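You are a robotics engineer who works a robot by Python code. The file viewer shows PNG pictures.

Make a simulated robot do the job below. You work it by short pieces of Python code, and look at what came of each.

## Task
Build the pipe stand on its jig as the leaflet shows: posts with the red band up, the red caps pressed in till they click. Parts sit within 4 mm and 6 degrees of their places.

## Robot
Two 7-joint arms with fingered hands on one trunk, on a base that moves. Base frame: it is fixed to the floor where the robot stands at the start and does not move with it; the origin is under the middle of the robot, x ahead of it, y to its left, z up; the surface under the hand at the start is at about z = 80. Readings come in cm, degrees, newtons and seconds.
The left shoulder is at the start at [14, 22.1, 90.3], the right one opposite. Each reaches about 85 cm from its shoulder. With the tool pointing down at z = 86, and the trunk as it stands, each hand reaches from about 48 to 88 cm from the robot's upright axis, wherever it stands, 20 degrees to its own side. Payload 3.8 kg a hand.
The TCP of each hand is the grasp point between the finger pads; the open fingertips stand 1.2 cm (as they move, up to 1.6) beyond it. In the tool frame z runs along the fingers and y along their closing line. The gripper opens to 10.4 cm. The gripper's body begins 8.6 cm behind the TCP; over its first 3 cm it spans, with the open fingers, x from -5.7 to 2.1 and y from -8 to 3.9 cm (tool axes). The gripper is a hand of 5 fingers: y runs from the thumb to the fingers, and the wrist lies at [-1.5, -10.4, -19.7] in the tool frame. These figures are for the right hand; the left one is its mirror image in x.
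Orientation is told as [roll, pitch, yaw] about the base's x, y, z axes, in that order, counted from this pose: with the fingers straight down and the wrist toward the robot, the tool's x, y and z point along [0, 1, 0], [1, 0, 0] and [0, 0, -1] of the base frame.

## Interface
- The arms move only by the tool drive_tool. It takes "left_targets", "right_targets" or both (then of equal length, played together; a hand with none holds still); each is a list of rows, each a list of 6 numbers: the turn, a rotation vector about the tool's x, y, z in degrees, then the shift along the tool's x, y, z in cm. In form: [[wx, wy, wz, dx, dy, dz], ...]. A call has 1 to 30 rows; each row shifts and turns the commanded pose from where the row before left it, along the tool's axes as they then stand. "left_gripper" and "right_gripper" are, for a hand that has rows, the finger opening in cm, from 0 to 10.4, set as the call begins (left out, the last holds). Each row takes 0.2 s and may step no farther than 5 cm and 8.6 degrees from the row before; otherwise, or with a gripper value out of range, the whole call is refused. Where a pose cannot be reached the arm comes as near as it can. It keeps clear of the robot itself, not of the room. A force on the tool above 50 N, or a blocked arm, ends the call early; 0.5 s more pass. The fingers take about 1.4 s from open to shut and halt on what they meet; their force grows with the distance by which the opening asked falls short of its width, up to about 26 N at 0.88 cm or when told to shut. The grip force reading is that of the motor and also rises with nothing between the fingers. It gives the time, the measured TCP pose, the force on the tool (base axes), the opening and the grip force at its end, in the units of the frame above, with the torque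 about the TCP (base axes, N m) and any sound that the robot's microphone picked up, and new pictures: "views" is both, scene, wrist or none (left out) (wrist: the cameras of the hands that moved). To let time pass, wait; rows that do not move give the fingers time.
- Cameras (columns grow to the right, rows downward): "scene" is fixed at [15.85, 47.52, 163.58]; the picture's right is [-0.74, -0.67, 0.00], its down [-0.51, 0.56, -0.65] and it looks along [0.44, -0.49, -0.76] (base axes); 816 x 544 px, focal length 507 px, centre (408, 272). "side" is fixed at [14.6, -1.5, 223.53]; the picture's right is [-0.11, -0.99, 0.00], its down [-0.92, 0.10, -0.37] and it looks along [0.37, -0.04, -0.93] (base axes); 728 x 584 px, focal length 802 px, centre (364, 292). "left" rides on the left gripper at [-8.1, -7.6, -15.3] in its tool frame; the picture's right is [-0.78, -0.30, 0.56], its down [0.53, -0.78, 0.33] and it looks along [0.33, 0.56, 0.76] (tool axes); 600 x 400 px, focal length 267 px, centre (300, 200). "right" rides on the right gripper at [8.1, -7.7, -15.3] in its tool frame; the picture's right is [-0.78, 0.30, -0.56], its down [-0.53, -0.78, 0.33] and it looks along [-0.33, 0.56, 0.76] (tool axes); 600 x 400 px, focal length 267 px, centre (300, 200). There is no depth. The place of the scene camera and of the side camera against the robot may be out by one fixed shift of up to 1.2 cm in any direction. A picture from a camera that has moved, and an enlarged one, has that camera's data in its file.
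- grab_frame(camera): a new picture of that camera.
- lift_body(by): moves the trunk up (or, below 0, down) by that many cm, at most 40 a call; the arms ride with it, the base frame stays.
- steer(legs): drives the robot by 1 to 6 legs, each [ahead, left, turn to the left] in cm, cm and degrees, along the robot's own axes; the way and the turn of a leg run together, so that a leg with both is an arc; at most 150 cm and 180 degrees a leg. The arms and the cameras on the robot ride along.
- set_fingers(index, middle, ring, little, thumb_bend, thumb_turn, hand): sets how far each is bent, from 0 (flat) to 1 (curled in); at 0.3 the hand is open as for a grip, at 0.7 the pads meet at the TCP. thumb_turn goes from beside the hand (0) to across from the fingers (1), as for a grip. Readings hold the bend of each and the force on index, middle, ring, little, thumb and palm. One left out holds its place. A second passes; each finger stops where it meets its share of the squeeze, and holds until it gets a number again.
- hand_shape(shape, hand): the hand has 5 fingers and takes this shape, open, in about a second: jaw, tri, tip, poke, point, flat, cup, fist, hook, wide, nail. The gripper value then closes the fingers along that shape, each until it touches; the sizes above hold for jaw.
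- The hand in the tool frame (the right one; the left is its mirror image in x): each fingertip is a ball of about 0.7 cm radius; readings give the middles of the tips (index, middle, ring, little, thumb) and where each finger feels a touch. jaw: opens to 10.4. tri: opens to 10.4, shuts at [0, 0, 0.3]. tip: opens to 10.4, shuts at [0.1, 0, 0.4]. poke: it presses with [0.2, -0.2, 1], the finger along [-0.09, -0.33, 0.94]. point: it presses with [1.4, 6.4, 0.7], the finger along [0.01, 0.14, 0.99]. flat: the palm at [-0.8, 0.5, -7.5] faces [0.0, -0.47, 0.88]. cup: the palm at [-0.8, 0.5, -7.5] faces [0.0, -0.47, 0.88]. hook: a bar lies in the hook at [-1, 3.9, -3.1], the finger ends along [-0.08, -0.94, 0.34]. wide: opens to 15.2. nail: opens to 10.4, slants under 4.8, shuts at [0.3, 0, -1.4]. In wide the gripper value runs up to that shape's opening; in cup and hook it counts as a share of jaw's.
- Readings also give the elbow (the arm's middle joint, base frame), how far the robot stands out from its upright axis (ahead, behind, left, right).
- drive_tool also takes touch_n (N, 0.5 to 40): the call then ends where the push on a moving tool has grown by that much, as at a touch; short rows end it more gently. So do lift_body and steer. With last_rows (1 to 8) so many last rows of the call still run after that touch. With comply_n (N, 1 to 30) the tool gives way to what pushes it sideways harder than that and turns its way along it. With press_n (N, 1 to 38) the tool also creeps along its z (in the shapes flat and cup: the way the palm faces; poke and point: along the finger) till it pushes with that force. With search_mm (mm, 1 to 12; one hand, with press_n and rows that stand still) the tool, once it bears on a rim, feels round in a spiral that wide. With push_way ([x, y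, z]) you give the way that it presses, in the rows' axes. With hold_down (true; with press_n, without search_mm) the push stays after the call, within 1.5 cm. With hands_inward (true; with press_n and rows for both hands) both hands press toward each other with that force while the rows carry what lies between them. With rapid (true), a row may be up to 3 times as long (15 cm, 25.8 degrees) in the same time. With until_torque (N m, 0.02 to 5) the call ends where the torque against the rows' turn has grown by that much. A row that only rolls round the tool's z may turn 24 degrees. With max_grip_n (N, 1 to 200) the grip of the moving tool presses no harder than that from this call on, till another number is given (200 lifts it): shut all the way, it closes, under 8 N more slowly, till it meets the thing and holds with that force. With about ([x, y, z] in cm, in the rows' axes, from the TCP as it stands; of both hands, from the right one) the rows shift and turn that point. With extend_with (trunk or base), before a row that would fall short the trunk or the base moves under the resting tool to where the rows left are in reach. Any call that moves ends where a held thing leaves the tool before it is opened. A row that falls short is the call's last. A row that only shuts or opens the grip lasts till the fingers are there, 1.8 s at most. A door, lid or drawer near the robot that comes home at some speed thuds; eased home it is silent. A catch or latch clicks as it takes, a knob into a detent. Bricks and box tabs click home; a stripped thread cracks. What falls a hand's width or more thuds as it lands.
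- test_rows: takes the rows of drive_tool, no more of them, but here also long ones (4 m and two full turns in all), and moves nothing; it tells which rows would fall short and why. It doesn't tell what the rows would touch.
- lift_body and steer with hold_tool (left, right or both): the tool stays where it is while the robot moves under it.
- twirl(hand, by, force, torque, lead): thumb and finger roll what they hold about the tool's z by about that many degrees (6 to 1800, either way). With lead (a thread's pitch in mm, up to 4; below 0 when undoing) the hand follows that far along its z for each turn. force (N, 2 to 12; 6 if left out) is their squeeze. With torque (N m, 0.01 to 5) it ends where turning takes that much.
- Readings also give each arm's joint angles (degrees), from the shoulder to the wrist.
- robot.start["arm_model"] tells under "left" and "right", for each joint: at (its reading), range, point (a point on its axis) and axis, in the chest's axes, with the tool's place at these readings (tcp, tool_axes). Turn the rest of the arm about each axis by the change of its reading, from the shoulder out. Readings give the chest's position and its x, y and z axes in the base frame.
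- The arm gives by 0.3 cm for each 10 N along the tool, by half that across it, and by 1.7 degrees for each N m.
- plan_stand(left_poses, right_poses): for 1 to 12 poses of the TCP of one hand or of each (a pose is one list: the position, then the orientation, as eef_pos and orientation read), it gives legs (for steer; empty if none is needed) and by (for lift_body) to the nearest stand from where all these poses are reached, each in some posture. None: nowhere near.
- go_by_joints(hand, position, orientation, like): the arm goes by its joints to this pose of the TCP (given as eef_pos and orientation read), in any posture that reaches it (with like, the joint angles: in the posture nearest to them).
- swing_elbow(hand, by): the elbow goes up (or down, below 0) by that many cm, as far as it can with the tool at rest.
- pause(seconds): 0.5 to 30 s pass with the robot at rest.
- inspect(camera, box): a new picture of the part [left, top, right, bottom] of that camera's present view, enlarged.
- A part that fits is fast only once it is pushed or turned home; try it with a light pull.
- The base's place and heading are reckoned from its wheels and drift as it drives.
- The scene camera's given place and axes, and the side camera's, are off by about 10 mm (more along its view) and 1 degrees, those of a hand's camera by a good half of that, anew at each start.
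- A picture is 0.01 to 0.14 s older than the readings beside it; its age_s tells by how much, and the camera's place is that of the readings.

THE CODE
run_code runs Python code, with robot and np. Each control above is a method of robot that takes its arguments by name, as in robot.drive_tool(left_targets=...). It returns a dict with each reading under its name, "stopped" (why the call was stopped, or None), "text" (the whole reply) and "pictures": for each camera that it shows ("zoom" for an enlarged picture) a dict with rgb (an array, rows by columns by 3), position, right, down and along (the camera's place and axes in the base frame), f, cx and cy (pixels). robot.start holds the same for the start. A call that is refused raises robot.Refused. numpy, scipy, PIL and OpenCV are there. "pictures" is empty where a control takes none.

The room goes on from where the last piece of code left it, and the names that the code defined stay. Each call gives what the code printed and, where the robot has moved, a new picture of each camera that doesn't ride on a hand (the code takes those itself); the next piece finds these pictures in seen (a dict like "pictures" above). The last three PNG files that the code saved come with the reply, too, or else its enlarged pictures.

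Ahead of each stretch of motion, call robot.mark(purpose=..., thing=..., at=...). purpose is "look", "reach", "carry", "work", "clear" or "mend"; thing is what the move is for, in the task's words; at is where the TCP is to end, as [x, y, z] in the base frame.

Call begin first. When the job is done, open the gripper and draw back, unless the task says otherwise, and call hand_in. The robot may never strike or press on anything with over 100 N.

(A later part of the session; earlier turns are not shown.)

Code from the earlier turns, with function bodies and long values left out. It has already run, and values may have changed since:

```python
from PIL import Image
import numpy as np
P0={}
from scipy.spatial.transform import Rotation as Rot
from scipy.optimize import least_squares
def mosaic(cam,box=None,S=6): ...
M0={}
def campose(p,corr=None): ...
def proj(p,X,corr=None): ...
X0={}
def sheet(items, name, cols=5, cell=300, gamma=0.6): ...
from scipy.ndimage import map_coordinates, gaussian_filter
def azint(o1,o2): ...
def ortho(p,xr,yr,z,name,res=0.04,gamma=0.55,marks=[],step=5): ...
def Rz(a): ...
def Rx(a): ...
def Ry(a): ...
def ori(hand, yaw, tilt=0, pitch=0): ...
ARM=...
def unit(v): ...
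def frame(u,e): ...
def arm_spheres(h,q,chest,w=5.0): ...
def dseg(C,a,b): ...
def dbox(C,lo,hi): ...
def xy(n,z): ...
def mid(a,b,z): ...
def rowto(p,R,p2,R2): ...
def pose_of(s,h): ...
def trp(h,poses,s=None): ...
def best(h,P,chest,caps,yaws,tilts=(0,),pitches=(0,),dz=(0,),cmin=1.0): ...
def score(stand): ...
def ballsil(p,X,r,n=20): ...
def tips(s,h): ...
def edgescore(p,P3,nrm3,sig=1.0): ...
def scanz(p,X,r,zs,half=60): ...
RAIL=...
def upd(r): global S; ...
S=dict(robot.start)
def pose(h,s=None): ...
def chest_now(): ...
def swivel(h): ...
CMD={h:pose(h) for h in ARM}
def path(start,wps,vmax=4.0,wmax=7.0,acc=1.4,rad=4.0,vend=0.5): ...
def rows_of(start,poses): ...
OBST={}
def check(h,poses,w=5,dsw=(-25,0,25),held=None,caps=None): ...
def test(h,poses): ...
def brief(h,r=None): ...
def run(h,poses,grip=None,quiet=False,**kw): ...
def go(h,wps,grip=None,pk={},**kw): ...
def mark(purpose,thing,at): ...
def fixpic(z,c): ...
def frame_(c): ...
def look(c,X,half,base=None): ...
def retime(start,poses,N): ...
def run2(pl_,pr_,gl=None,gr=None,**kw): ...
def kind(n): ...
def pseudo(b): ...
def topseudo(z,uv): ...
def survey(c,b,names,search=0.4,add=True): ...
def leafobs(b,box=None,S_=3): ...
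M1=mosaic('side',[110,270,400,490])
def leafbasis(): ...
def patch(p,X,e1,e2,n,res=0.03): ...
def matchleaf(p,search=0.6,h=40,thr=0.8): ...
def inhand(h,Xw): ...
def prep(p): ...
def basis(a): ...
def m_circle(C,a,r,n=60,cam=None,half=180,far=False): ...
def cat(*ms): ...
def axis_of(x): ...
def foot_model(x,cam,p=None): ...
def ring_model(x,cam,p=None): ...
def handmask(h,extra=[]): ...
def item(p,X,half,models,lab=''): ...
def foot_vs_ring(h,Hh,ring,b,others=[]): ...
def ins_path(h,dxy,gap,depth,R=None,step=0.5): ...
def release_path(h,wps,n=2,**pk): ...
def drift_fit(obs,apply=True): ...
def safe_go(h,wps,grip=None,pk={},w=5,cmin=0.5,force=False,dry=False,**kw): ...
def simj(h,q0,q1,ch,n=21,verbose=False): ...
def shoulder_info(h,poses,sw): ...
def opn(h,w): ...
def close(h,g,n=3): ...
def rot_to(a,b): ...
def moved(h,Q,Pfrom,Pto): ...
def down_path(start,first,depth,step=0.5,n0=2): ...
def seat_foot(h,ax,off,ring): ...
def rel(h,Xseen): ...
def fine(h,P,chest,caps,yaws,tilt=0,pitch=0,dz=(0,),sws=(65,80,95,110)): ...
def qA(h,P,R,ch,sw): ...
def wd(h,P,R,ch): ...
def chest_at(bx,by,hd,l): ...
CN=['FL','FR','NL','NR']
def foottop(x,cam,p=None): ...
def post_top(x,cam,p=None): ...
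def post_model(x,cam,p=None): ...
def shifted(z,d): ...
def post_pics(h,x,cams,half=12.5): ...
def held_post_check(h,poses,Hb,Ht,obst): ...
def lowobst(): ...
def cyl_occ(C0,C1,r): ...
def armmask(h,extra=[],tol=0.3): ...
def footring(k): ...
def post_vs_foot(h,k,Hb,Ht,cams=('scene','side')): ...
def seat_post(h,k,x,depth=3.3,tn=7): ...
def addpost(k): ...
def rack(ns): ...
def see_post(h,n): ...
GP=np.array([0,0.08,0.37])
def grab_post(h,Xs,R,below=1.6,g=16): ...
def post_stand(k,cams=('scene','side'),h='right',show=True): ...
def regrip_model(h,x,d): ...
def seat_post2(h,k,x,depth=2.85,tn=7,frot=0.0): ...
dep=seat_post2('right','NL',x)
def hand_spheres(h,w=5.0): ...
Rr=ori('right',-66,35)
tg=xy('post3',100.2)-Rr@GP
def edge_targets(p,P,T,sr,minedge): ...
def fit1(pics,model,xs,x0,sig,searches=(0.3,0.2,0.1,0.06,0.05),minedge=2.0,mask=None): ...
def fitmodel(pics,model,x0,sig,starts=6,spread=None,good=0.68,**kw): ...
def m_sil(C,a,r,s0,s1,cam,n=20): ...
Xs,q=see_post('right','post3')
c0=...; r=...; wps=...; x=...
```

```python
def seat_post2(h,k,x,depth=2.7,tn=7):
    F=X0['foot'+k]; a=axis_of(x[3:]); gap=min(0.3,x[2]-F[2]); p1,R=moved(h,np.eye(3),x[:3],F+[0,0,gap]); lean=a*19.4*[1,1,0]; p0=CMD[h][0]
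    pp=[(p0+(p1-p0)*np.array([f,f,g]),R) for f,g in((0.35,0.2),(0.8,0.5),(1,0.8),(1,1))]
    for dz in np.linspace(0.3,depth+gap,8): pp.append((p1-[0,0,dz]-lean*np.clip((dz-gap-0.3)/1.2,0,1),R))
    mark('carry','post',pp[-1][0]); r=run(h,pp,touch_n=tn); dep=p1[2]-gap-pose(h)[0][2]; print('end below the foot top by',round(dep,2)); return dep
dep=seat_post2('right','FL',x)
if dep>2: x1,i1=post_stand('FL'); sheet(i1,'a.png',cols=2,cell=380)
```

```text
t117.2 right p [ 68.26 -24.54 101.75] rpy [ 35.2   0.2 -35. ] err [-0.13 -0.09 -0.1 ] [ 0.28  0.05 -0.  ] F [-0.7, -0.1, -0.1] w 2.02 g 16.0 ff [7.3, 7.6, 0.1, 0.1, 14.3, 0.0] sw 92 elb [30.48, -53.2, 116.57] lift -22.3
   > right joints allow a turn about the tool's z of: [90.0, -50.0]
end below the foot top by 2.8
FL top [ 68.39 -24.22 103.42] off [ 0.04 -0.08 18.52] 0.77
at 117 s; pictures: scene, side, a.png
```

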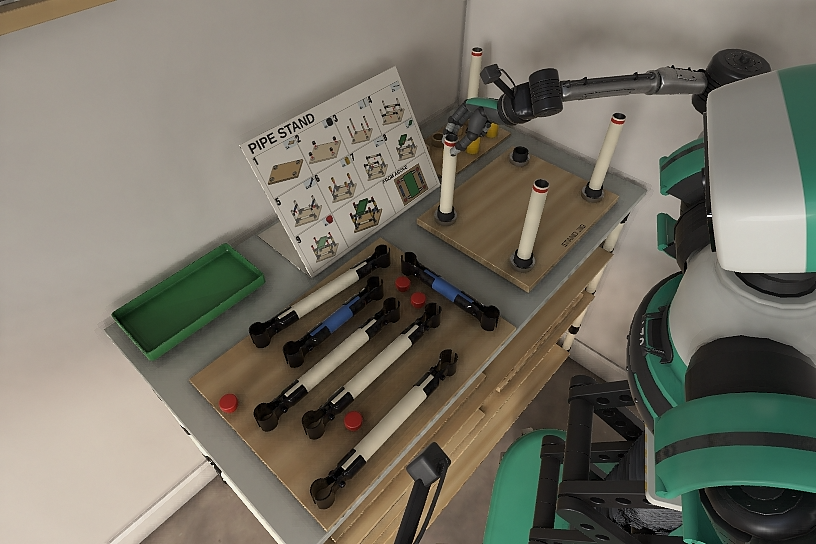

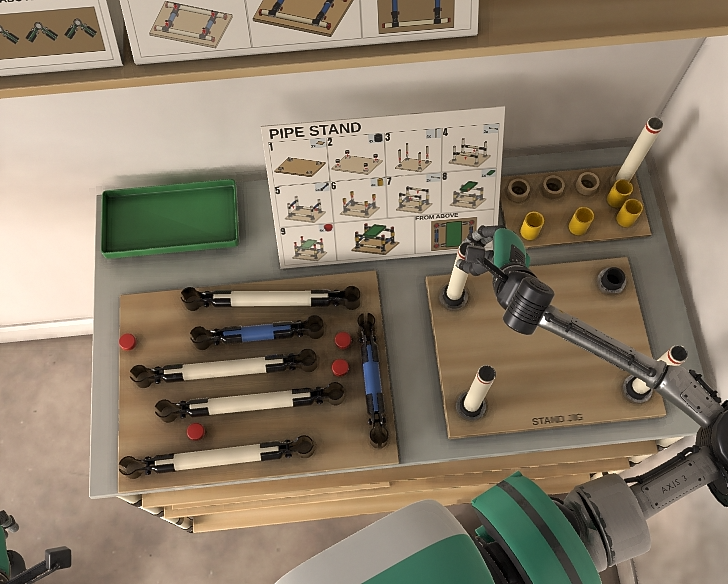

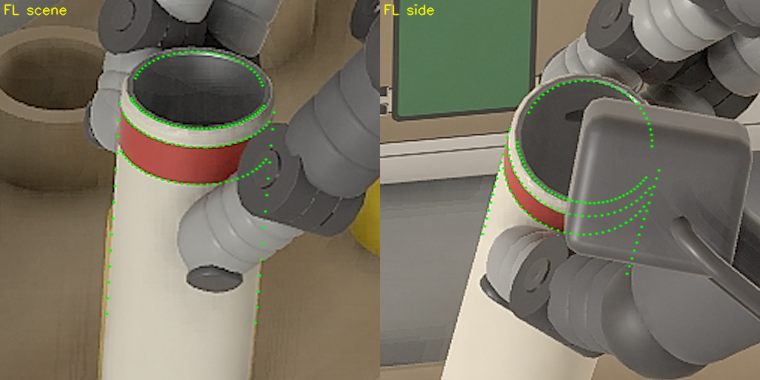

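```python
print('corner',azint((P0['scene'],(466,20)),(M0['side'],(1415/0.4,20/0.4))))
def clearance(C,r,caps,skip=0):
    d={'wallR':C[:,1]+69.0-r,'wallB':99.3-C[:,0]-r,'shelf':dbox(C,[78,-80,136],[101,80,200])-r}
    t=dbox(C,[38.4,-69,0],[100,45,81.9])-r; t[:skip]=9; d['table']=t
    o=X0['leafBL']; e1=unit(X0['leafBR']-o); e2=unit(X0['leafTL']-o); a=np.clip((C-o)@e1,0,42); b=np.clip((C-o)@e2,0,30.1)
    d['leaflet']=np.linalg.norm(C-o-a[:,None]*e1-b[:,None]*e2,axis=1)-r
    for n,(a,b,rr) in caps.items(): d[n]=dseg(C,a,b)-r-rr
    n=min(d,key=lambda k:d[k].min()); return d[n].min(),n,int(d[n].argmin())
mark('clear','post',CMD['right'][0]+[0,0,5]); opn('right',4.4)
rack([]); addpost('FL')
Rr=ori('right',-85,45); tg=xy('post4',99.9)-Rr@GP; c0=CMD['right'][0]
wps=[(c0+[0,0,5.5],None,2),(tg+[-6,6,5.8],Rr,4),(tg+[0,0,3.8],Rr)]
pp=path(CMD['right'],wps); print(check('right',pp[2:]+[(tg,Rr),(tg+[0,0,6.3],Rr)],w=4.4),wd('right',tg+[0,0,6.3],Rr,chest_now()))
mark('reach','post',tg)
r=safe_go('right',wps,w=4.4)
if r: Xs,q=see_post('right','post4')
```

```text
corner (array([ 99.65, -69.16, 104.16]), array([ 99.65, -69.16,  94.34]))
t118.9 right p [ 68.27 -24.54 101.74] rpy [ 35.2   0.2 -35. ] err [-0.12 -0.09 -0.11] [ 0.28  0.05 -0.  ] F [0.2, 0.3, 0.4] w 4.37 g 0.0 ff [0.1, 0.0, 0.0, 0.1, 0.0, 0.0] sw 92 elb [30.48, -53.2, 116.57] lift -22.3
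   > right joints allow a turn about the tool's z of: [90.0, -50.0]
sw67 (2.3, 'PFL', 'sph4', 'row0') jm(18, 0) | sw92 (2.3, 'PFL', 'sph4', 'row0') jm(18, 0) | sw117 (2.3, 'PFL', 'sph4', 'row0') jm(18, 13) 59.2
15 sw67 (0.2, 'PFL', 'sph4', 'row0') jm(15, 0) | sw92 (0.2, 'PFL', 'sph4', 'row0') jm(15, 0) | sw117 (0.2, 'PFL', 'sph4', 'row0') jm(15, 0) 
   every row is in reach
t122.6 right p [ 89.43 -61.42 103.95] rpy [ 45.    0.  -85.1] err [-0.02 -0.13 -0.01] [ 0.   0.  -0.1] F [-0.4, 0.1, -0.2] w 4.39 g 0.1 ff [0.0, 0.0, 0.0, 0.0, 0.0, 0.0] sw 77 elb [41.25, -46.65, 113.51] lift -22.3
   > right joints allow a turn about the tool's z of: [20.0, -50.0]
[ 89.59 -61.36 101.85  -0.07   0.03] 0.78 off [-0.12 -0.01  0.  ]
at 123 s; pictures: scene, side, a.png
```

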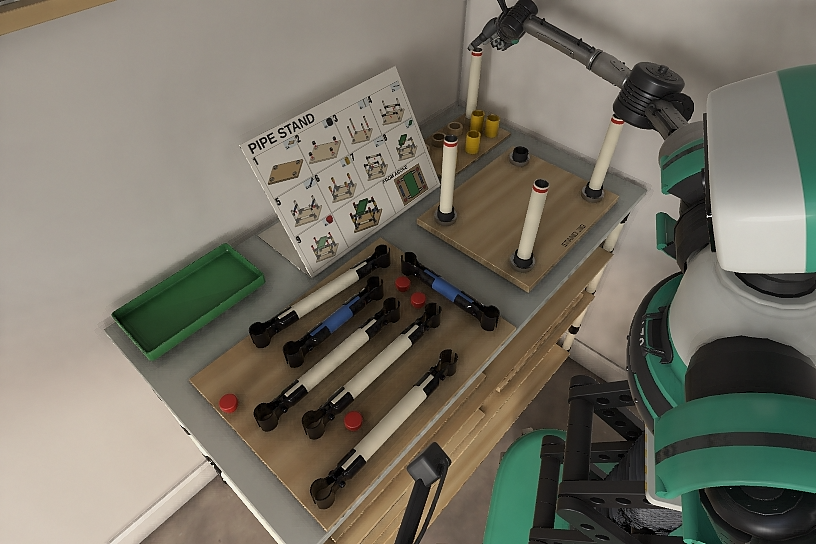

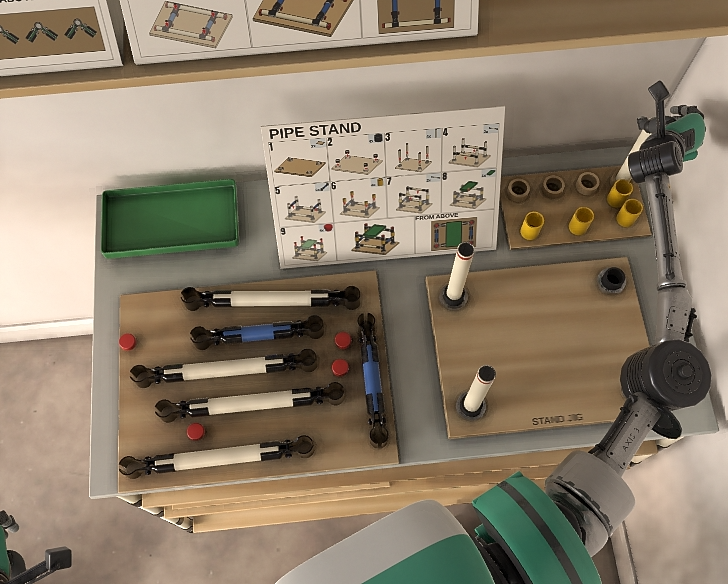

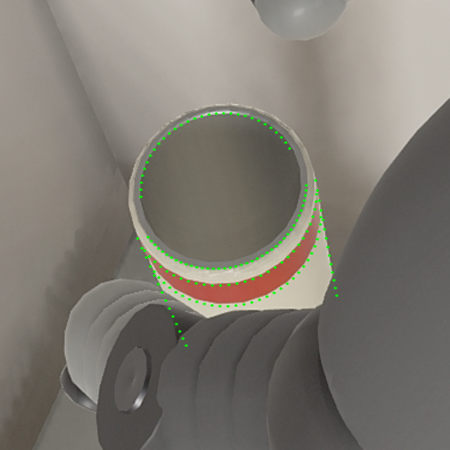

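```python
Ht,Hb=grab_post('right',Xs,Rr,below=2.0)
R2=ori('right',-80,45); hr=X0['footFR']+[0,0,1.0]-R2@Hb-0.7*Rz(-80)@[0,1,0]; c0=CMD['right'][0]
wps=[(c0+[0,0,6.8],None,1.3),(c0+[-6,3.5,7.2],Rr,3),(hr+[2,0,1.9],R2,1.8),(hr,R2)]
pp=path(CMD['right'],wps,vmax=2.8); print(held_post_check('right',pp,Hb,Ht,lowobst()),[np.round(q[0]-c0,2).tolist() for q in pp[:5]])
mark('carry','post',hr)
r=safe_go('right',wps,pk=dict(vmax=2.8),w=2.5)
if r: x,d=post_vs_foot('right','FR',Hb+R2.T@(0.7*Rz(-80)@[0,1,0]),Ht)
```

```text
t123.5 right p [ 89.35 -61.26 100.13] rpy [ 45.1  -0.1 -85.1] err [ 0.01 -0.09 -0.  ] [-0.09 -0.11 -0.1 ] F [-0.2, -1.1, 0.2] w 4.39 g 0.1 ff [0.1, 0.0, 0.1, 0.0, 0.0, 0.0] sw 83 elb [40.96, -47.28, 112.54] lift -22.3
   > right joints allow a turn about the tool's z of: [30.0, -90.0]
t126.5 right p [ 89.38 -61.25 100.13] rpy [ 45.    0.  -85.1] err [ 0.04 -0.08 -0.  ] [ 0.   0.  -0.1] F [0.8, -0.4, 0.0] w 2.03 g 16.2 ff [7.4, 8.2, 0.1, 0.0, 15.3, 0.0] sw 83 elb [40.7, -46.91, 112.44] lift -22.3
   > right joints allow a turn about the tool's z of: [30.0, -90.0]
(0.6, 'y4', 1) [[0.0, 0.0, 1.2], [0.0, 0.0, 3.58], [-0.12, 0.07, 6.21], [-2.18, 1.27, 6.95], [-4.48, 2.57, 7.09]]
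13 sw57 (2.7, 'wallR', 'sph15', 'row0') jm(25, 12) | sw82 (2.7, 'wallR', 'sph15', 'row0') jm(22, 12) | sw107 (2.7, 'wallR', 'sph15', 'row0') jm(13, 0) 
   every row is in reach
t129.5 right p [ 67.31 -54.34 105.07] rpy [ 45.2   0.1 -79.8] err [ 0.04 -0.05 -0.07] [ 0.13 -0.18  0.2 ] F [0.1, -0.2, -2.0] w 2.01 g 16.3 ff [7.4, 7.8, 0.0, 0.0, 15.1, 0.0] sw 96 elb [18.55, -54.15, 118.48] lift -22.3
   > right joints allow a turn about the tool's z of: [80.0, -360.0]
hand cam shift [ 0.19 -0.01  0.  ] 0.68
post bottom-foot [0.05 0.04 0.97] lean [-1.92 -0.28] {'inl': 0.84, 'n': 345, 'sd': array([0.01, 0.01, 0.02, 0.04, 0.04])}
at 130 s; pictures: scene, side, a.png
```

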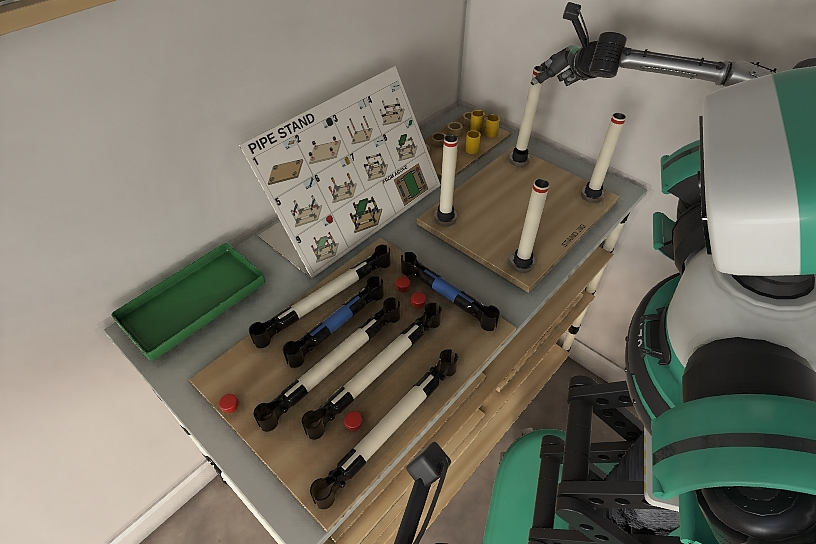

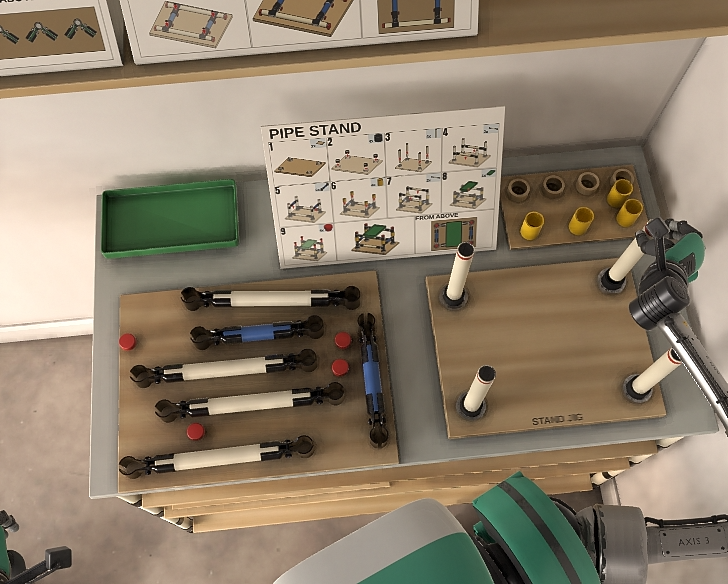

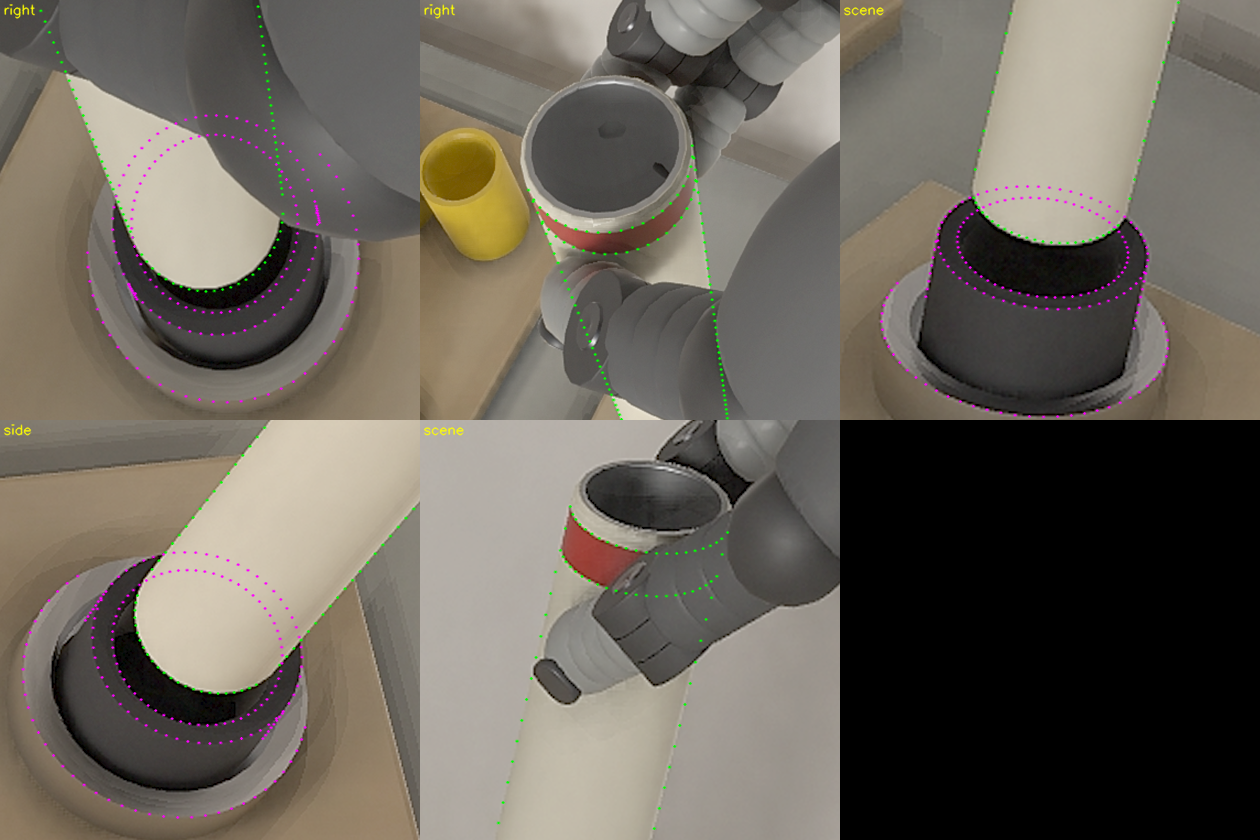

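```python
dep=seat_post2('right','FR',x)
if dep>2:
    mark('clear','post',CMD['right'][0]+[0,0,5]); opn('right',4.4); addpost('FR')
    x1,i1=post_stand('FR',('scene',)); sheet(i1,'a.png',cols=1,cell=380)
ims=[]
for p,(cx_,cy_) in [(M0['left'],(52.1,-0.4)),(M0['side'],(52.1,-0.4)),(M0['scene'],(52.1,-0.4)),(M0['right'],(52.1,-0.4)),(M1,(43.3,5.8)),(M0['scene'],(43.1,36.0))]:
    ims.append(ortho(p,[cx_-3,cx_+3],[cy_-3,cy_+5],84.4,None,res=0.015,step=1,gamma=0.45)[:398,:532])
Image.fromarray(np.vstack([np.hstack(ims[:3]),np.hstack(ims[3:])])).save('b.png')
```

```text
t132.4 right p [ 67.71 -54.15 101.55] rpy [ 45.2   0.  -79.8] err [-0.16  0.09  0.08] [ 0.04 -0.2   0.2 ] F [0.3, 0.0, 3.3] w 2.0 g 15.8 ff [7.4, 8.8, 0.0, 0.0, 15.4, 0.0] sw 99 elb [19.37, -54.68, 118.31] lift -22.3
   > right joints allow a turn about the tool's z of: [80.0, -360.0]
end below the foot top by 2.62
t134.5 right p [ 67.73 -54.15 101.51] rpy [ 45.2   0.1 -79.9] err [-0.14  0.09  0.04] [ 0.13 -0.18  0.1 ] F [-0.2, -0.2, -0.5] w 4.3 g 0.0 ff [0.0, 0.0, 0.1, 0.1, 0.0, 0.0] sw 99 elb [19.37, -54.68, 118.31] lift -22.1
   > right joints allow a turn about the tool's z of: [80.0, -360.0]
FR top [ 68.34 -54.14 103.43] off [ 0.11  0.06 18.55] 0.64
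at 135 s; pictures: scene, side, a.png, b.png
```

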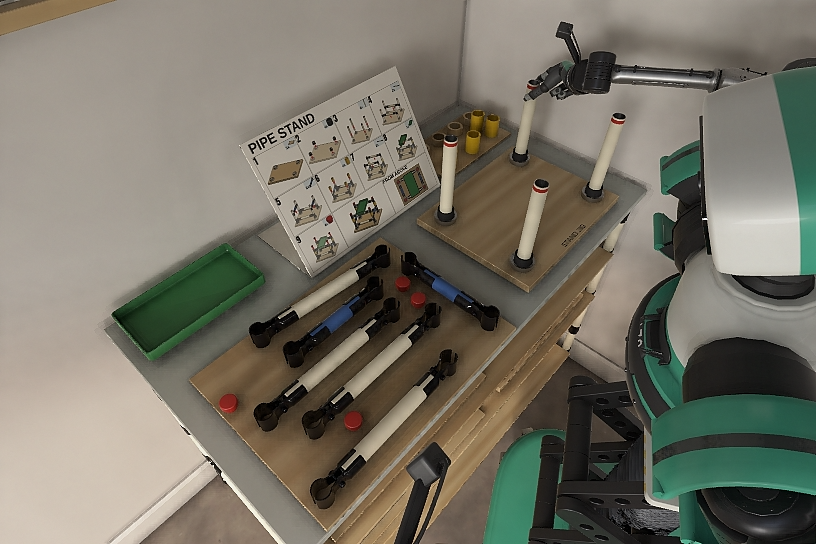

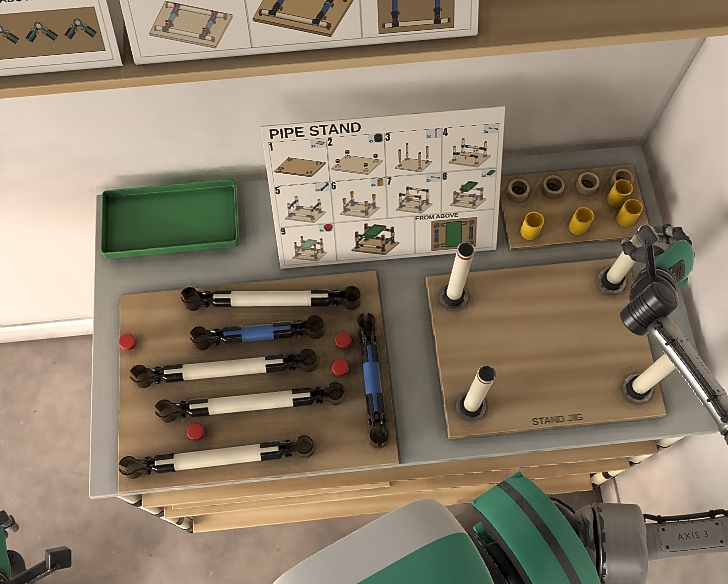

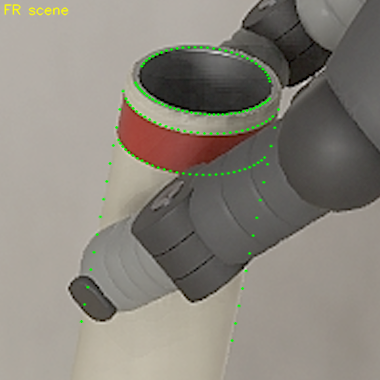

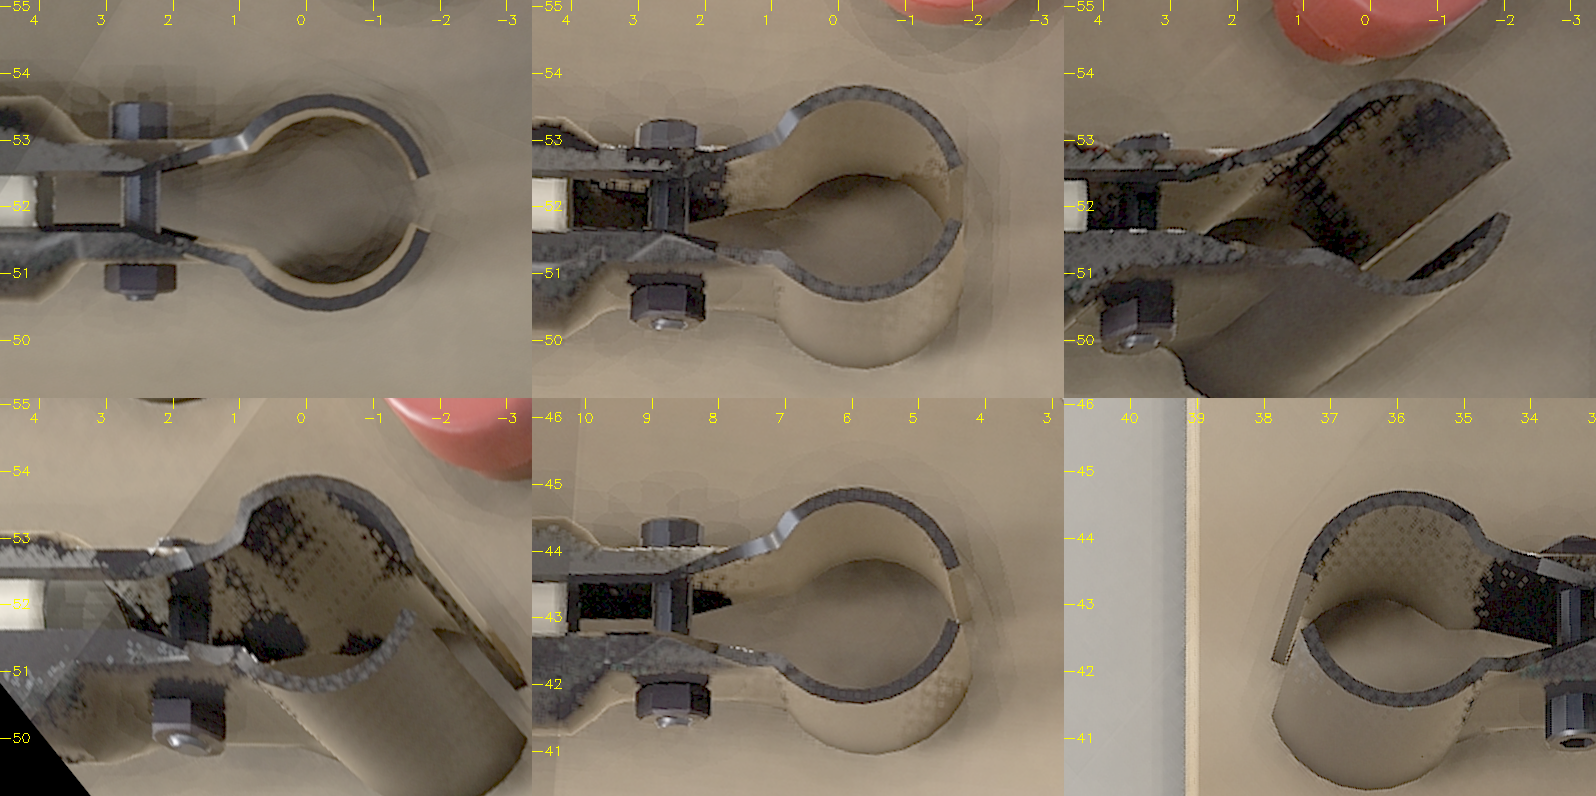

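```python
RP=dict(h=4.0,ro=1.6,ri=1.4,sl=7.55,rp=1.4)
def rail_frame(x):   # x: centre, yaw of the axis (deg), slope (deg), roll (deg)
    return Rz(x[3])@Ry(-x[4])@Rx(x[5])
def rail_eyes(x,L,dz=0):
    R=rail_frame(x); return [x[:3]+R@np.array([s*L/2,0,dz]) for s in(1,-1)]
def rail_model_L(L,P=RP,parts='all'):
    def m(x,cam,p=None):
        R=rail_frame(x); u,v,w=R.T; out=[]; h=P['h']
        for s in(1,-1):
            C=x[:3]+s*L/2*u
            for sg in(1,-1):
                th=np.radians(np.linspace(22,122,12))*sg
                D=np.outer(np.cos(th),s*u)+np.outer(np.sin(th),v); T=np.outer(-np.sin(th),s*u)+np.outer(np.cos(th),v)
                for r in(P['ro'],P['ri']): out.append((C+w*h/2+r*D,T))
            out.append(m_circle(C-w*h/2,w,P['ro'],14,cam,55))
            out.append(m_sil(C,w,P['ro'],-h/2+0.3,h/2-0.3,cam,5))
            out.append(m_circle(x[:3]+s*(L/2-P['sl'])*u,u,P['rp']+0.08,14,cam,60))
        out.append(m_sil(x[:3],u,P['rp'],-(L/2-P['sl']-0.3),L/2-P['sl']-0.3,cam,int(L*0.8)))
        return cat(*out)
    return m
RL={n:(21. if n[0]=='B' else 30.) for n in RAIL}; RX={}
for n,(a,b) in RAIL.items():
    a=np.array(a);b=np.array(b); RX[n]=np.r_[(a+b)/2,82.8,np.degrees(np.arctan2(*(a-b)[::-1])),0,0]
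Msc=mosaic('scene',[240,235,510,515]); Msd=mosaic('side',[110,270,400,490])
def m9(L): return lambda x,cam,p=None: rail_model_L(L+x[9],dict(h=x[6],ro=x[7],ri=x[7]-0.2,sl=x[8],rp=1.4))(x[:6],cam)
for n in ['R3','R2','B2']:
    x,inf=fitmodel([Msc,Msd],m9(RL[n]),np.r_[RX[n],4.0,1.6,7.55,0],[.2,.2,.1,.5,.1,.3,.2,.05,.2,.1],starts=2); print(n,x,inf['inl'])
    if n=='R3': its=[item(p,e,3.6,[(m9(30),x)]) for p in(Msc,Msd) for e in rail_eyes(x,30)+[x[:3]+[0,7.5,0]]]
sheet(its,'a.png',cols=3,cell=480,gamma=0.5)
```

```text
R3 [52.16 14.73 82.82 89.78  0.02  0.02  4.01  1.61  7.63  0.03] 0.8
R2 [58.93 19.06 82.81 89.5   0.01  0.08  4.01  1.61  7.63  0.02] 0.8
B2 [54.06 -7.17 82.79 -0.24 -0.02  0.07  4.01  1.61  7.65  0.02] 0.78
at 135 s; pictures: a.png
```

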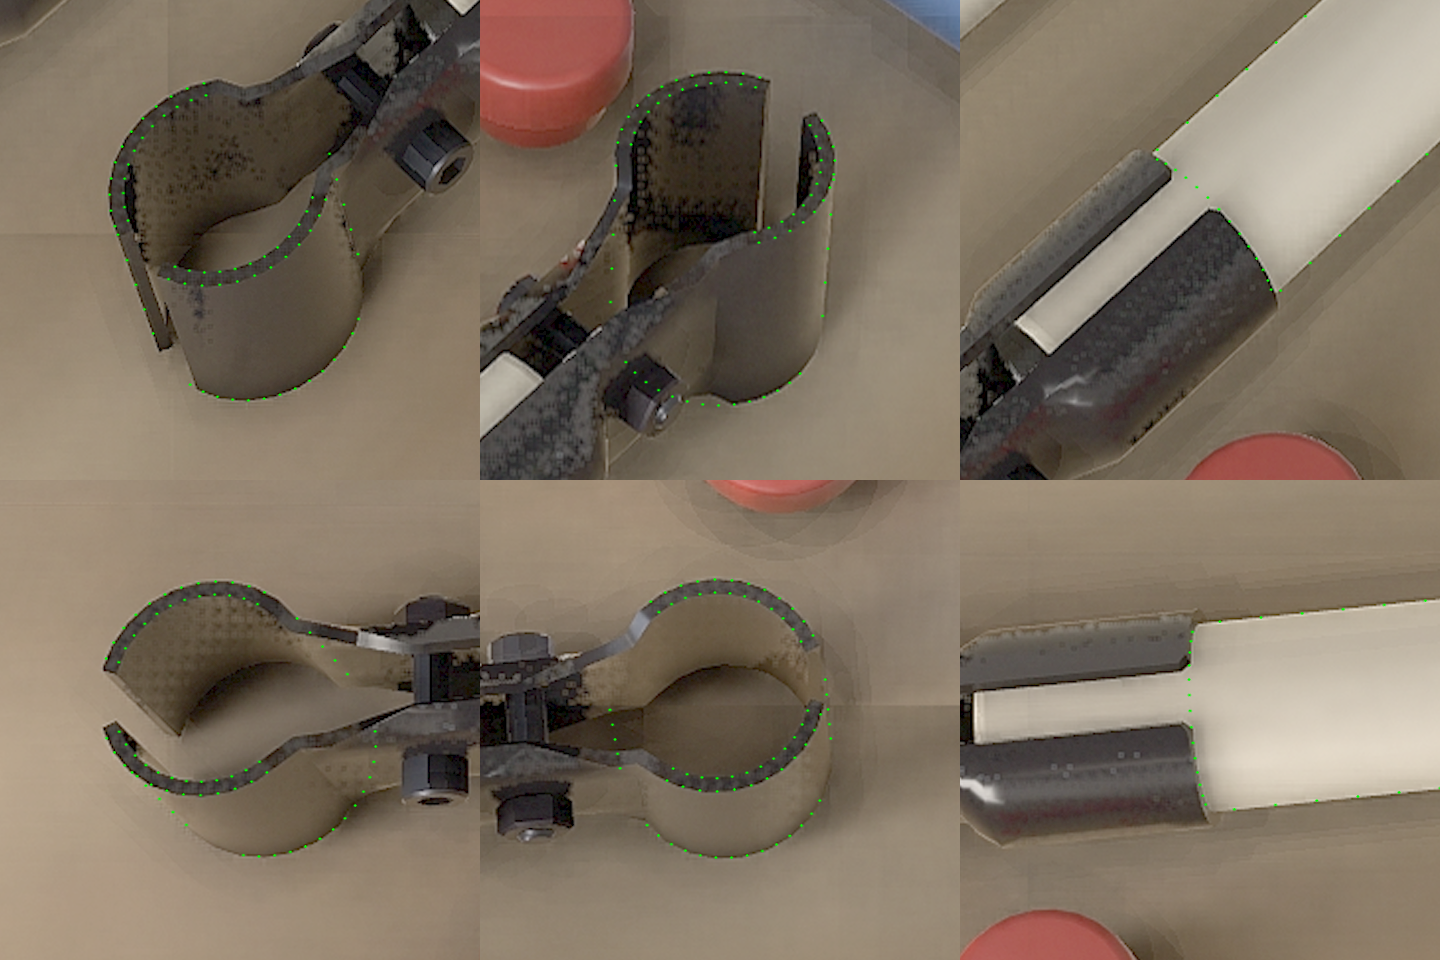

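```python
RP.update(h=4.0,ro=1.61,ri=1.41,sl=7.63)
for n in RAIL:
    x,inf=fitmodel([Msc,Msd],rail_model_L(RL[n]),RX[n],[.2,.2,.05,.5,.05,.1],starts=3); RX[n]=x; print(n,x,inf['inl'])
PT_={k:X0['foot'+k]+[0,0,18.53] for k in CN}
B_=S['robot x, y, heading']
def qinfo(h,P,R,ch,sws=(70,85,100)):
    o=[]
    for sw in sws:
        q=qA(h,P,R,ch,sw)
        if q is None: return 'D%.0f'%wd(h,P,R,ch)
        m=np.minimum(q-ARM[h]['rng'][:,0],ARM[h]['rng'][:,1]-q); C,r=arm_spheres(h,q,ch,4); c=clearance(C,r,OBST,skip=13)
        o.append('%d(j%d) %.0f'%(m.min(),m.argmin()+1,c[0]))
    return 'D%.0f '%wd(h,P,R,ch)+', '.join(o)
for l in (27,31,35):
    ch=chest_at(B_[0],B_[1],B_[2],l); print('== lift',l)
    for n,yaw,pts in [('R1',-6,(0,10)),('R2',0,(0,)),('R3',0,(-15,)),('R4',0,(-15,)),('B1',0,(0,-12)),('B2',90,(0,-12)),('B2',-90,(-12,))]:
        for pt in pts: print('  ',n,yaw,pt,[qinfo('right',RX[n][:3]+[0,0,dz],ori('right',yaw,0,pt),ch) for dz in(0,)])
    for a,b,z,yaw,pts in [('FL','FR',86.9,0,(0,10)),('NL','NR',86.9,0,(-10,-15)),('FL','NL',90.9,90,(0,-12)),('FR','NR',90.9,-90,(0,-12))]:
        for pt in pts: print('  ',a,b,yaw,pt,[qinfo('right',mid('foot'+a,'foot'+b,zz),ori('right',yaw,0,pt),ch) for zz in(z,107)])
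```

```text
R1 [71.6   9.84 82.81 84.2   0.    0.02] 0.78
B1 [65.11 12.75 82.81 89.65  0.    0.03] 0.78
R2 [58.92 19.07 82.83 89.5  -0.01  0.02] 0.75
R3 [52.15 14.74 82.83 89.78 -0.    0.02] 0.76
R4 [43.09 20.94 82.82 90.62  0.    0.03] 0.69
B2 [54.05 -7.17 82.8  -0.23  0.    0.02] 0.75
== lift 27
   R1 -6 0 ['D58 35(j2) 0, 36(j2) 1, 35(j2) 4']
   R1 -6 10 ['D57 37(j2) -1, 37(j2) 0, 36(j2) 3']
   R2 0 0 ['D56 27(j2) 4, 27(j2) 5, 25(j2) 5']
   R3 0 -15 ['D51 28(j6) -1, 35(j6) 2, 35(j2) 4']
   R4 0 -15 ['D52 24(j2) 4, 23(j2) 4, 21(j2) 4']
   B1 0 0 ['D55 37(j2) -1, 38(j2) 1, 36(j2) 4']
   B1 0 -12 ['D57 35(j2) 1, 36(j2) 2, 35(j2) 4']
   B2 90 0 ['D42 37(j4) -1, 37(j4) 0, 37(j4) 2']
   B2 90 -12 ['D42 38(j4) -1, 38(j4) 1, 38(j4) 3']
   B2 -90 -12 ['D45 3(j6) -2, -1(j7) 2, -5(j7) 4']
   FL FR 0 0 ['D44 -8(j3) 4, -6(j3) 5, 11(j3) 6', 'D41 23(j3) 9, 36(j4) 9, 36(j4) 9']
   FL FR 0 10 ['D42 -4(j3) 5, -2(j3) 5, 10(j3) 6', 'D38 28(j4) 8, 28(j4) 8, 28(j4) 8']
   NL NR 0 -10 ['D29 -1(j2) 5, 7(j2) 5, 8(j4) 5', 'D26 2(j4) 8, 2(j4) 8, 2(j4) 9']
   NL NR 0 -15 ['D30 2(j2) 4, 10(j4) 4, 10(j4) 4', 'D28 5(j4) 8, 5(j4) 8, 5(j4) 9']
   FL NL 90 0 ['D42 -19(j3) 3, -20(j3) 3, 28(j3) 3', 'D41 -7(j3) 8, 35(j4) 8, 30(j5) 8']
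   FL NL 90 -12 ['D41 -30(j3) 3, -25(j3) 3, 13(j3) 3', 'D41 22(j6) 8, 27(j3) 8, -32(j3) 8']
   FR NR -90 0 ['D42 5(j3) 3, 14(j3) 3, 24(j6) 3', 'D41 -5(j6) 8, 3(j6) 8, 13(j6) 8']
   FR NR -90 -12 ['D44 13(j3) 3, 22(j6) 3, 31(j6) 3', 'D43 0(j6) 8, 8(j6) 8, 19(j6) 8']
== lift 31
   R1 -6 0 ['D60 29(j2) 4, 29(j2) 4, 28(j2) 4']
   R1 -6 10 ['D59 31(j2) 4, 31(j2) 4, 30(j2) 4']
   R2 0 0 ['D58 22(j2) 5, 22(j2) 5, 20(j2) 5']
   R3 0 -15 ['D53 34(j6) 2, 34(j2) 4, 32(j2) 4']
   R4 0 -15 ['D54 22(j2) 4, 21(j2) 4, 18(j2) 4']
   B1 0 0 ['D57 33(j2) 3, 33(j2) 4, 32(j2) 5']
   B1 0 -12 ['D59 29(j2) 4, 30(j2) 4, 29(j2) 4']
   B2 90 0 ['D45 44(j4) -1, 44(j4) 1, 44(j4) 2']
   B2 90 -12 ['D45 45(j4) -1, 45(j4) 2, 43(j3) 4']
   B2 -90 -12 ['D48 5(j7) -1, 0(j7) 3, -3(j7) 4']
   FL FR 0 0 ['D46 -17(j3) 5, -21(j3) 6, -24(j3) 6', 'D42 11(j3) 9, 37(j4) 8, 37(j4) 8']
   FL FR 0 10 ['D44 -13(j3) 5, -16(j3) 5, -15(j3) 6', 'D39 18(j3) 8, 29(j4) 8, 29(j4) 8']
   NL NR 0 -10 ['D32 0(j2) 5, 10(j3) 5, 13(j4) 5', 'D26 2(j4) 8, 2(j4) 8, 2(j4) 8']
   NL NR 0 -15 ['D33 3(j2) 4, 10(j3) 4, 15(j4) 4', 'D28 5(j4) 8, 5(j4) 7, 5(j4) 8']
   FL NL 90 0 ['D44 -28(j3) 3, -28(j3) 3, -27(j1) 3', 'D42 -14(j3) 8, 14(j3) 8, 34(j5) 8']
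   FL NL 90 -12 ['D43 -28(j3) 3, -20(j1) 3, 40(j4) 3', 'D41 -32(j3) 8, 35(j4) 8, -27(j3) 8']
   FR NR -90 0 ['D44 -3(j3) 3, 0(j3) 3, 16(j3) 3', 'D41 -1(j6) 8, 6(j6) 8, 16(j6) 8']
   FR NR -90 -12 ['D46 4(j3) 3, 9(j3) 3, 26(j3) 3', 'D43 2(j6) 8, 12(j6) 7, 22(j6) 7']
== lift 35
   R1 -6 0 ['D63']
   R1 -6 10 ['D62 22(j2) 4, 22(j2) 4, 21(j2) 4']
   R2 0 0 ['D60 16(j2) 5, 16(j2) 5, 15(j2) 5']
   R3 0 -15 ['D56 31(j2) 4, 31(j2) 4, 29(j2) 4']
   R4 0 -15 ['D56 19(j2) 4, 18(j2) 4, 15(j2) 4']
   B1 0 0 ['D60 28(j2) 5, 28(j2) 5, 27(j2) 5']
   B1 0 -12 ['D62 21(j2) 4, 22(j2) 4, 21(j2) 4']
   B2 90 0 ['D47 52(j4) -1, 52(j4) 1, 50(j3) 2']
   B2 90 -12 ['D48 52(j4) 0, 52(j4) 2, 45(j3) 4']
   B2 -90 -12 ['D50 7(j7) 1, 2(j7) 4, -1(j7) 4']
   FL FR 0 0 ['D48 -25(j3) 6, -31(j3) 6, -16(j3) 6', 'D42 3(j3) 9, 25(j3) 8, 38(j4) 8']
   FL FR 0 10 ['D47 -21(j3) 6, -28(j3) 6, -28(j3) 7', 'D40 10(j3) 9, 27(j3) 8, 31(j4) 8']
   NL NR 0 -10 ['D34 0(j2) 5, 1(j3) 5, 5(j3) 5', 'D26 2(j4) 9, 2(j4) 8, 2(j4) 8']
   NL NR 0 -15 ['D35 0(j3) 4, 1(j3) 4, 6(j3) 4', 'D28 5(j4) 8, 5(j4) 7, 5(j4) 7']
   FL NL 90 0 ['D46 -30(j3) 3, -17(j3) 3, 46(j5) 3', 'D42 -19(j3) 8, -11(j3) 8, -27(j1) 8']
   FL NL 90 -12 ['D45 -22(j3) 3, -24(j1) 3, 45(j4) 3', 'D41 -31(j3) 8, 36(j4) 8, -17(j3) 8']
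   FR NR -90 0 ['D46 -10(j3) 3, -12(j3) 3, -8(j3) 3', 'D42 1(j6) 8, 9(j6) 8, 18(j6) 8']
   FR NR -90 -12 ['D47 -3(j3) 3, -2(j3) 3, 5(j3) 3', 'D44 6(j6) 8, 15(j6) 7, 25(j6) 7']
at 135 s; pictures: none, as the robot has not moved
```

```python
HIST=[]
_run=run
def run(h,poses,grip=None,quiet=False,**kw):
    q0=np.array(S[h+'_joint angles']); ch=chest_now(); c0=CMD[h]
    r=_run(h,poses,grip,quiet,**kw)
    if not r.get('stopped'): HIST.append((h,q0,ch,c0,poses,np.array(S[h+'_joint angles']),chest_now()))
    return r
mark('clear','post',CMD['right'][0]+[0,0,9])
p0={h:pose(h) for h in ARM}
r=upd(robot.lift_body(by=9))
for h in ARM: CMD[h]=pose(h); brief(h,r); print(pose(h)[0]-p0[h][0],S[h+'_joint angles'])
print(S['chest position'],S['chest axes'])
its=[]
for k in CN:
    x1,i1=post_stand(k); its+=i1; PT_[k]=x1
sheet(its,'a.png',cols=4,cell=380)
```

```text
t136.2 left p [ 28.64  45.62 113.78] rpy [-0.1  0.  29.7] err [0. 0. 0.] [0. 0. 0.] F [-1.1, 0.3, -0.2] w 5.44 g 0.0 ff [0.0, 0.1, 0.1, 0.1, 0.0, 0.0] sw 93 elb [-13.98, 38.98, 129.08] lift -31.1
[0.09 0.12 8.98] [49.4, 103.2, -33.7, 122.8, 85.6, -64.1, 33.2]
t136.2 right p [ 67.95 -54.22 110.26] rpy [ 44.9  -0.1 -79.8] err [0. 0. 0.] [0. 0. 0.] F [0.1, -0.6, 0.5] w 4.3 g 0.0 ff [0.0, 0.0, 0.0, 0.1, 0.0, 0.0] sw 105 elb [20.32, -55.17, 129.99] lift -31.1
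[ 0.22 -0.07  8.75] [67.8, 120.6, -75.9, 115.7, 41.1, -56.2, 140.9]
[5.98, -8.08, 124.12] [[0.9049, 0.4219, -0.0563], [-0.4225, 0.9063, 0.0001], [0.051, 0.0237, 0.9984]]
FL top [ 68.37 -23.99 103.43] off [ 0.02  0.15 18.54] 0.74
FR top [ 68.32 -54.11 103.44] off [ 0.09  0.09 18.56] 0.74
NL top [ 47.28 -23.94 103.41] off [-0.02  0.03 18.52] 0.74
NR top [ 47.25 -54.04 103.44] off [ 0.06 -0.02 18.54] 0.65
at 136 s; pictures: scene, side, a.png
```

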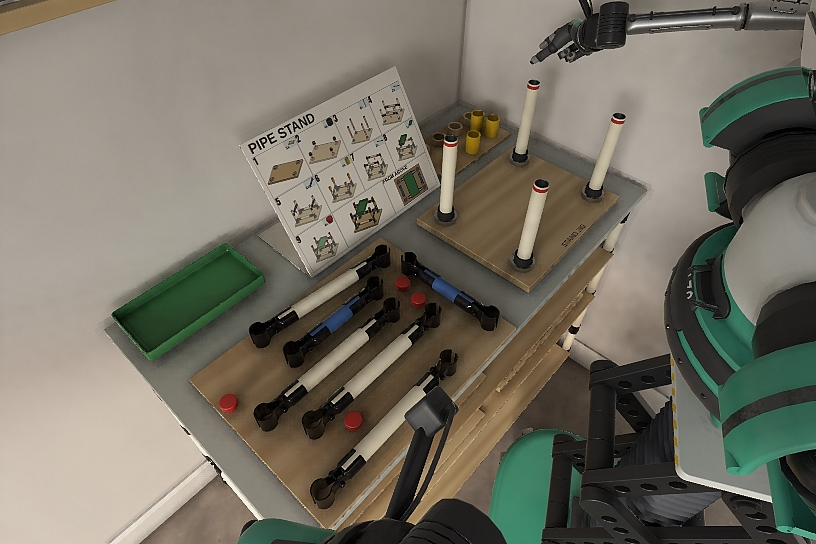

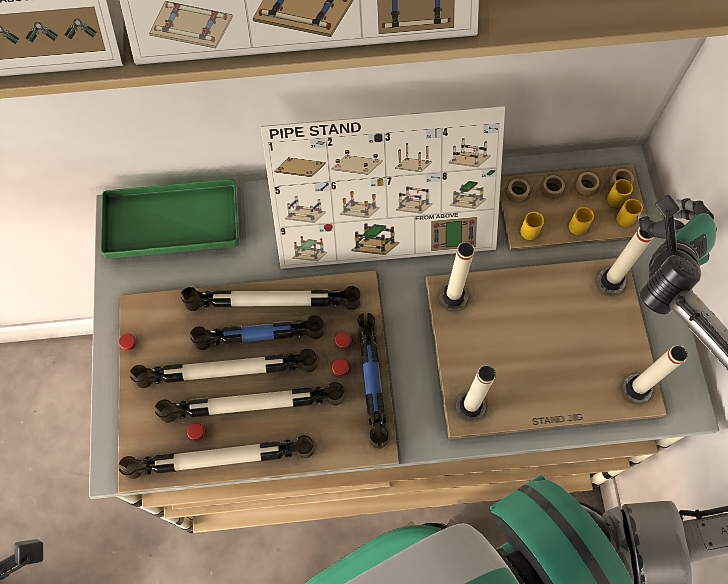

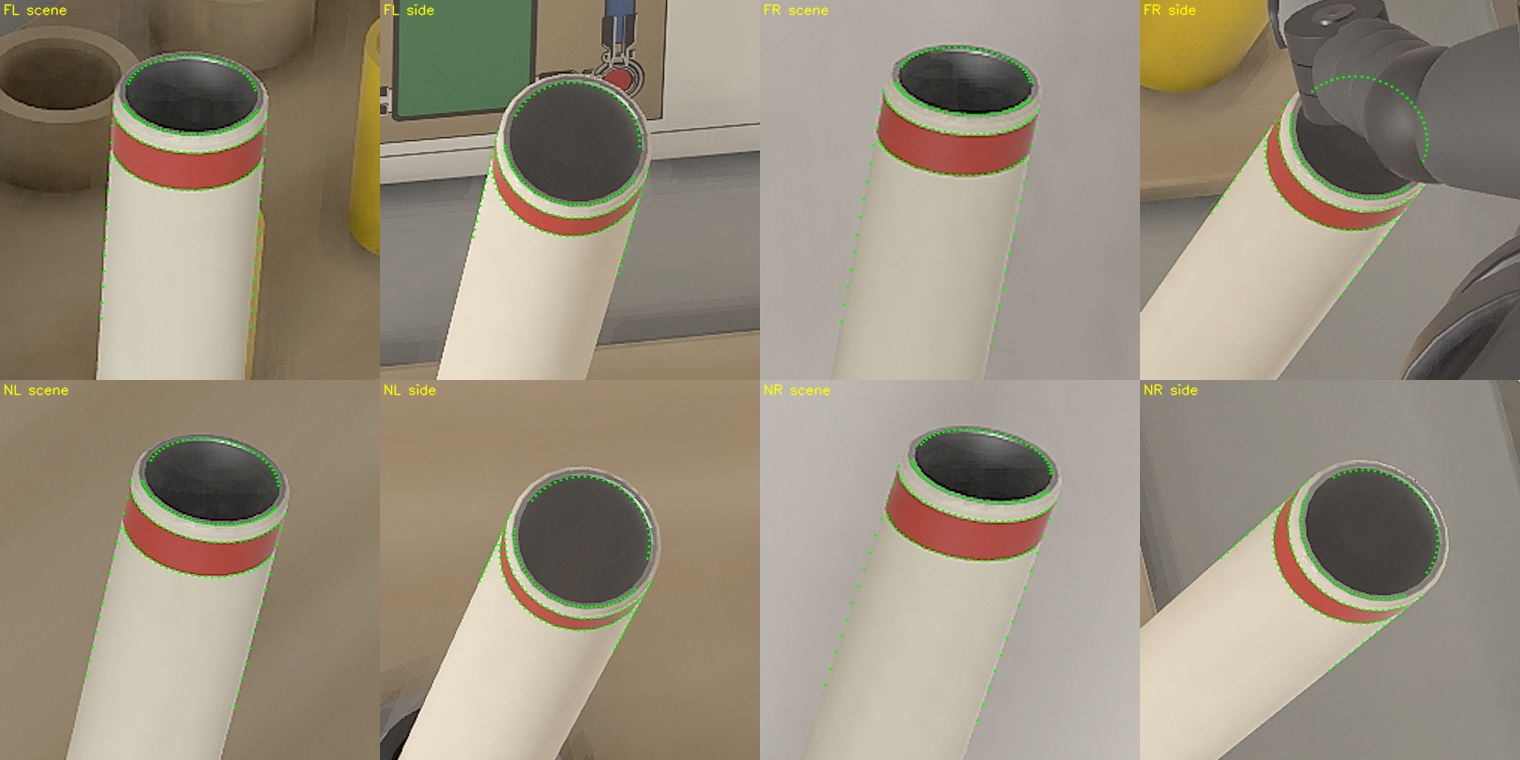

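```python
def rail_grasp(n,yaw_off=0,pitch=0,dz=-0.1):
    x=RX[n]; R=ori('right',x[3]-90+yaw_off,0,pitch); return x[:3]+[0,0,dz]-R@GP,R
tg,Rr=rail_grasp('R2')
wps=[((62,-22,109),ori('right',-25,12),14),(tg+[0,-6,17],Rr,9),(tg+[0,0,4.5],Rr)]
pp=path(CMD['right'],wps); print(shoulder_info('right',pp,100)); print(shoulder_info('right',pp,85)); safe_go('right',wps,dry=True,w=4)
```

```text
[(255, 60), (255, 60), (253, 60), (252, 61), (249, 63), (246, 66), (240, 69), (231, 73), (213, 77), (181, 78), (148, 76), (128, 71), (117, 64), (111, 57), (106, 50), (103, 43), (101, 36), (99, 28), (97, 22), (94, 16), (90, 11), (87, 7), (85, 4), (84, 2)]
[(-76, 60), (-77, 60), (-77, 61), (-77, 63), (-77, 65), (-76, 68), (-75, 72), (-71, 78), (-57, 83), (26, 86), (72, 80), (80, 73), (83, 66), (85, 58), (85, 51), (85, 44), (86, 37), (85, 29), (84, 23), (83, 17), (80, 12), (78, 8), (76, 6), (76, 4)]
24 sw79 (4.4, 'PFL', 'sph1', 'row9') jm(12, 7) | sw104 (4.4, 'PFL', 'sph1', 'row9') jm(12, 7) | sw129 (4.4, 'PFL', 'sph1', 'row9') jm(6, 14) 
   every row is in reach
NOT RUN
at 136 s; pictures: scene, side
```

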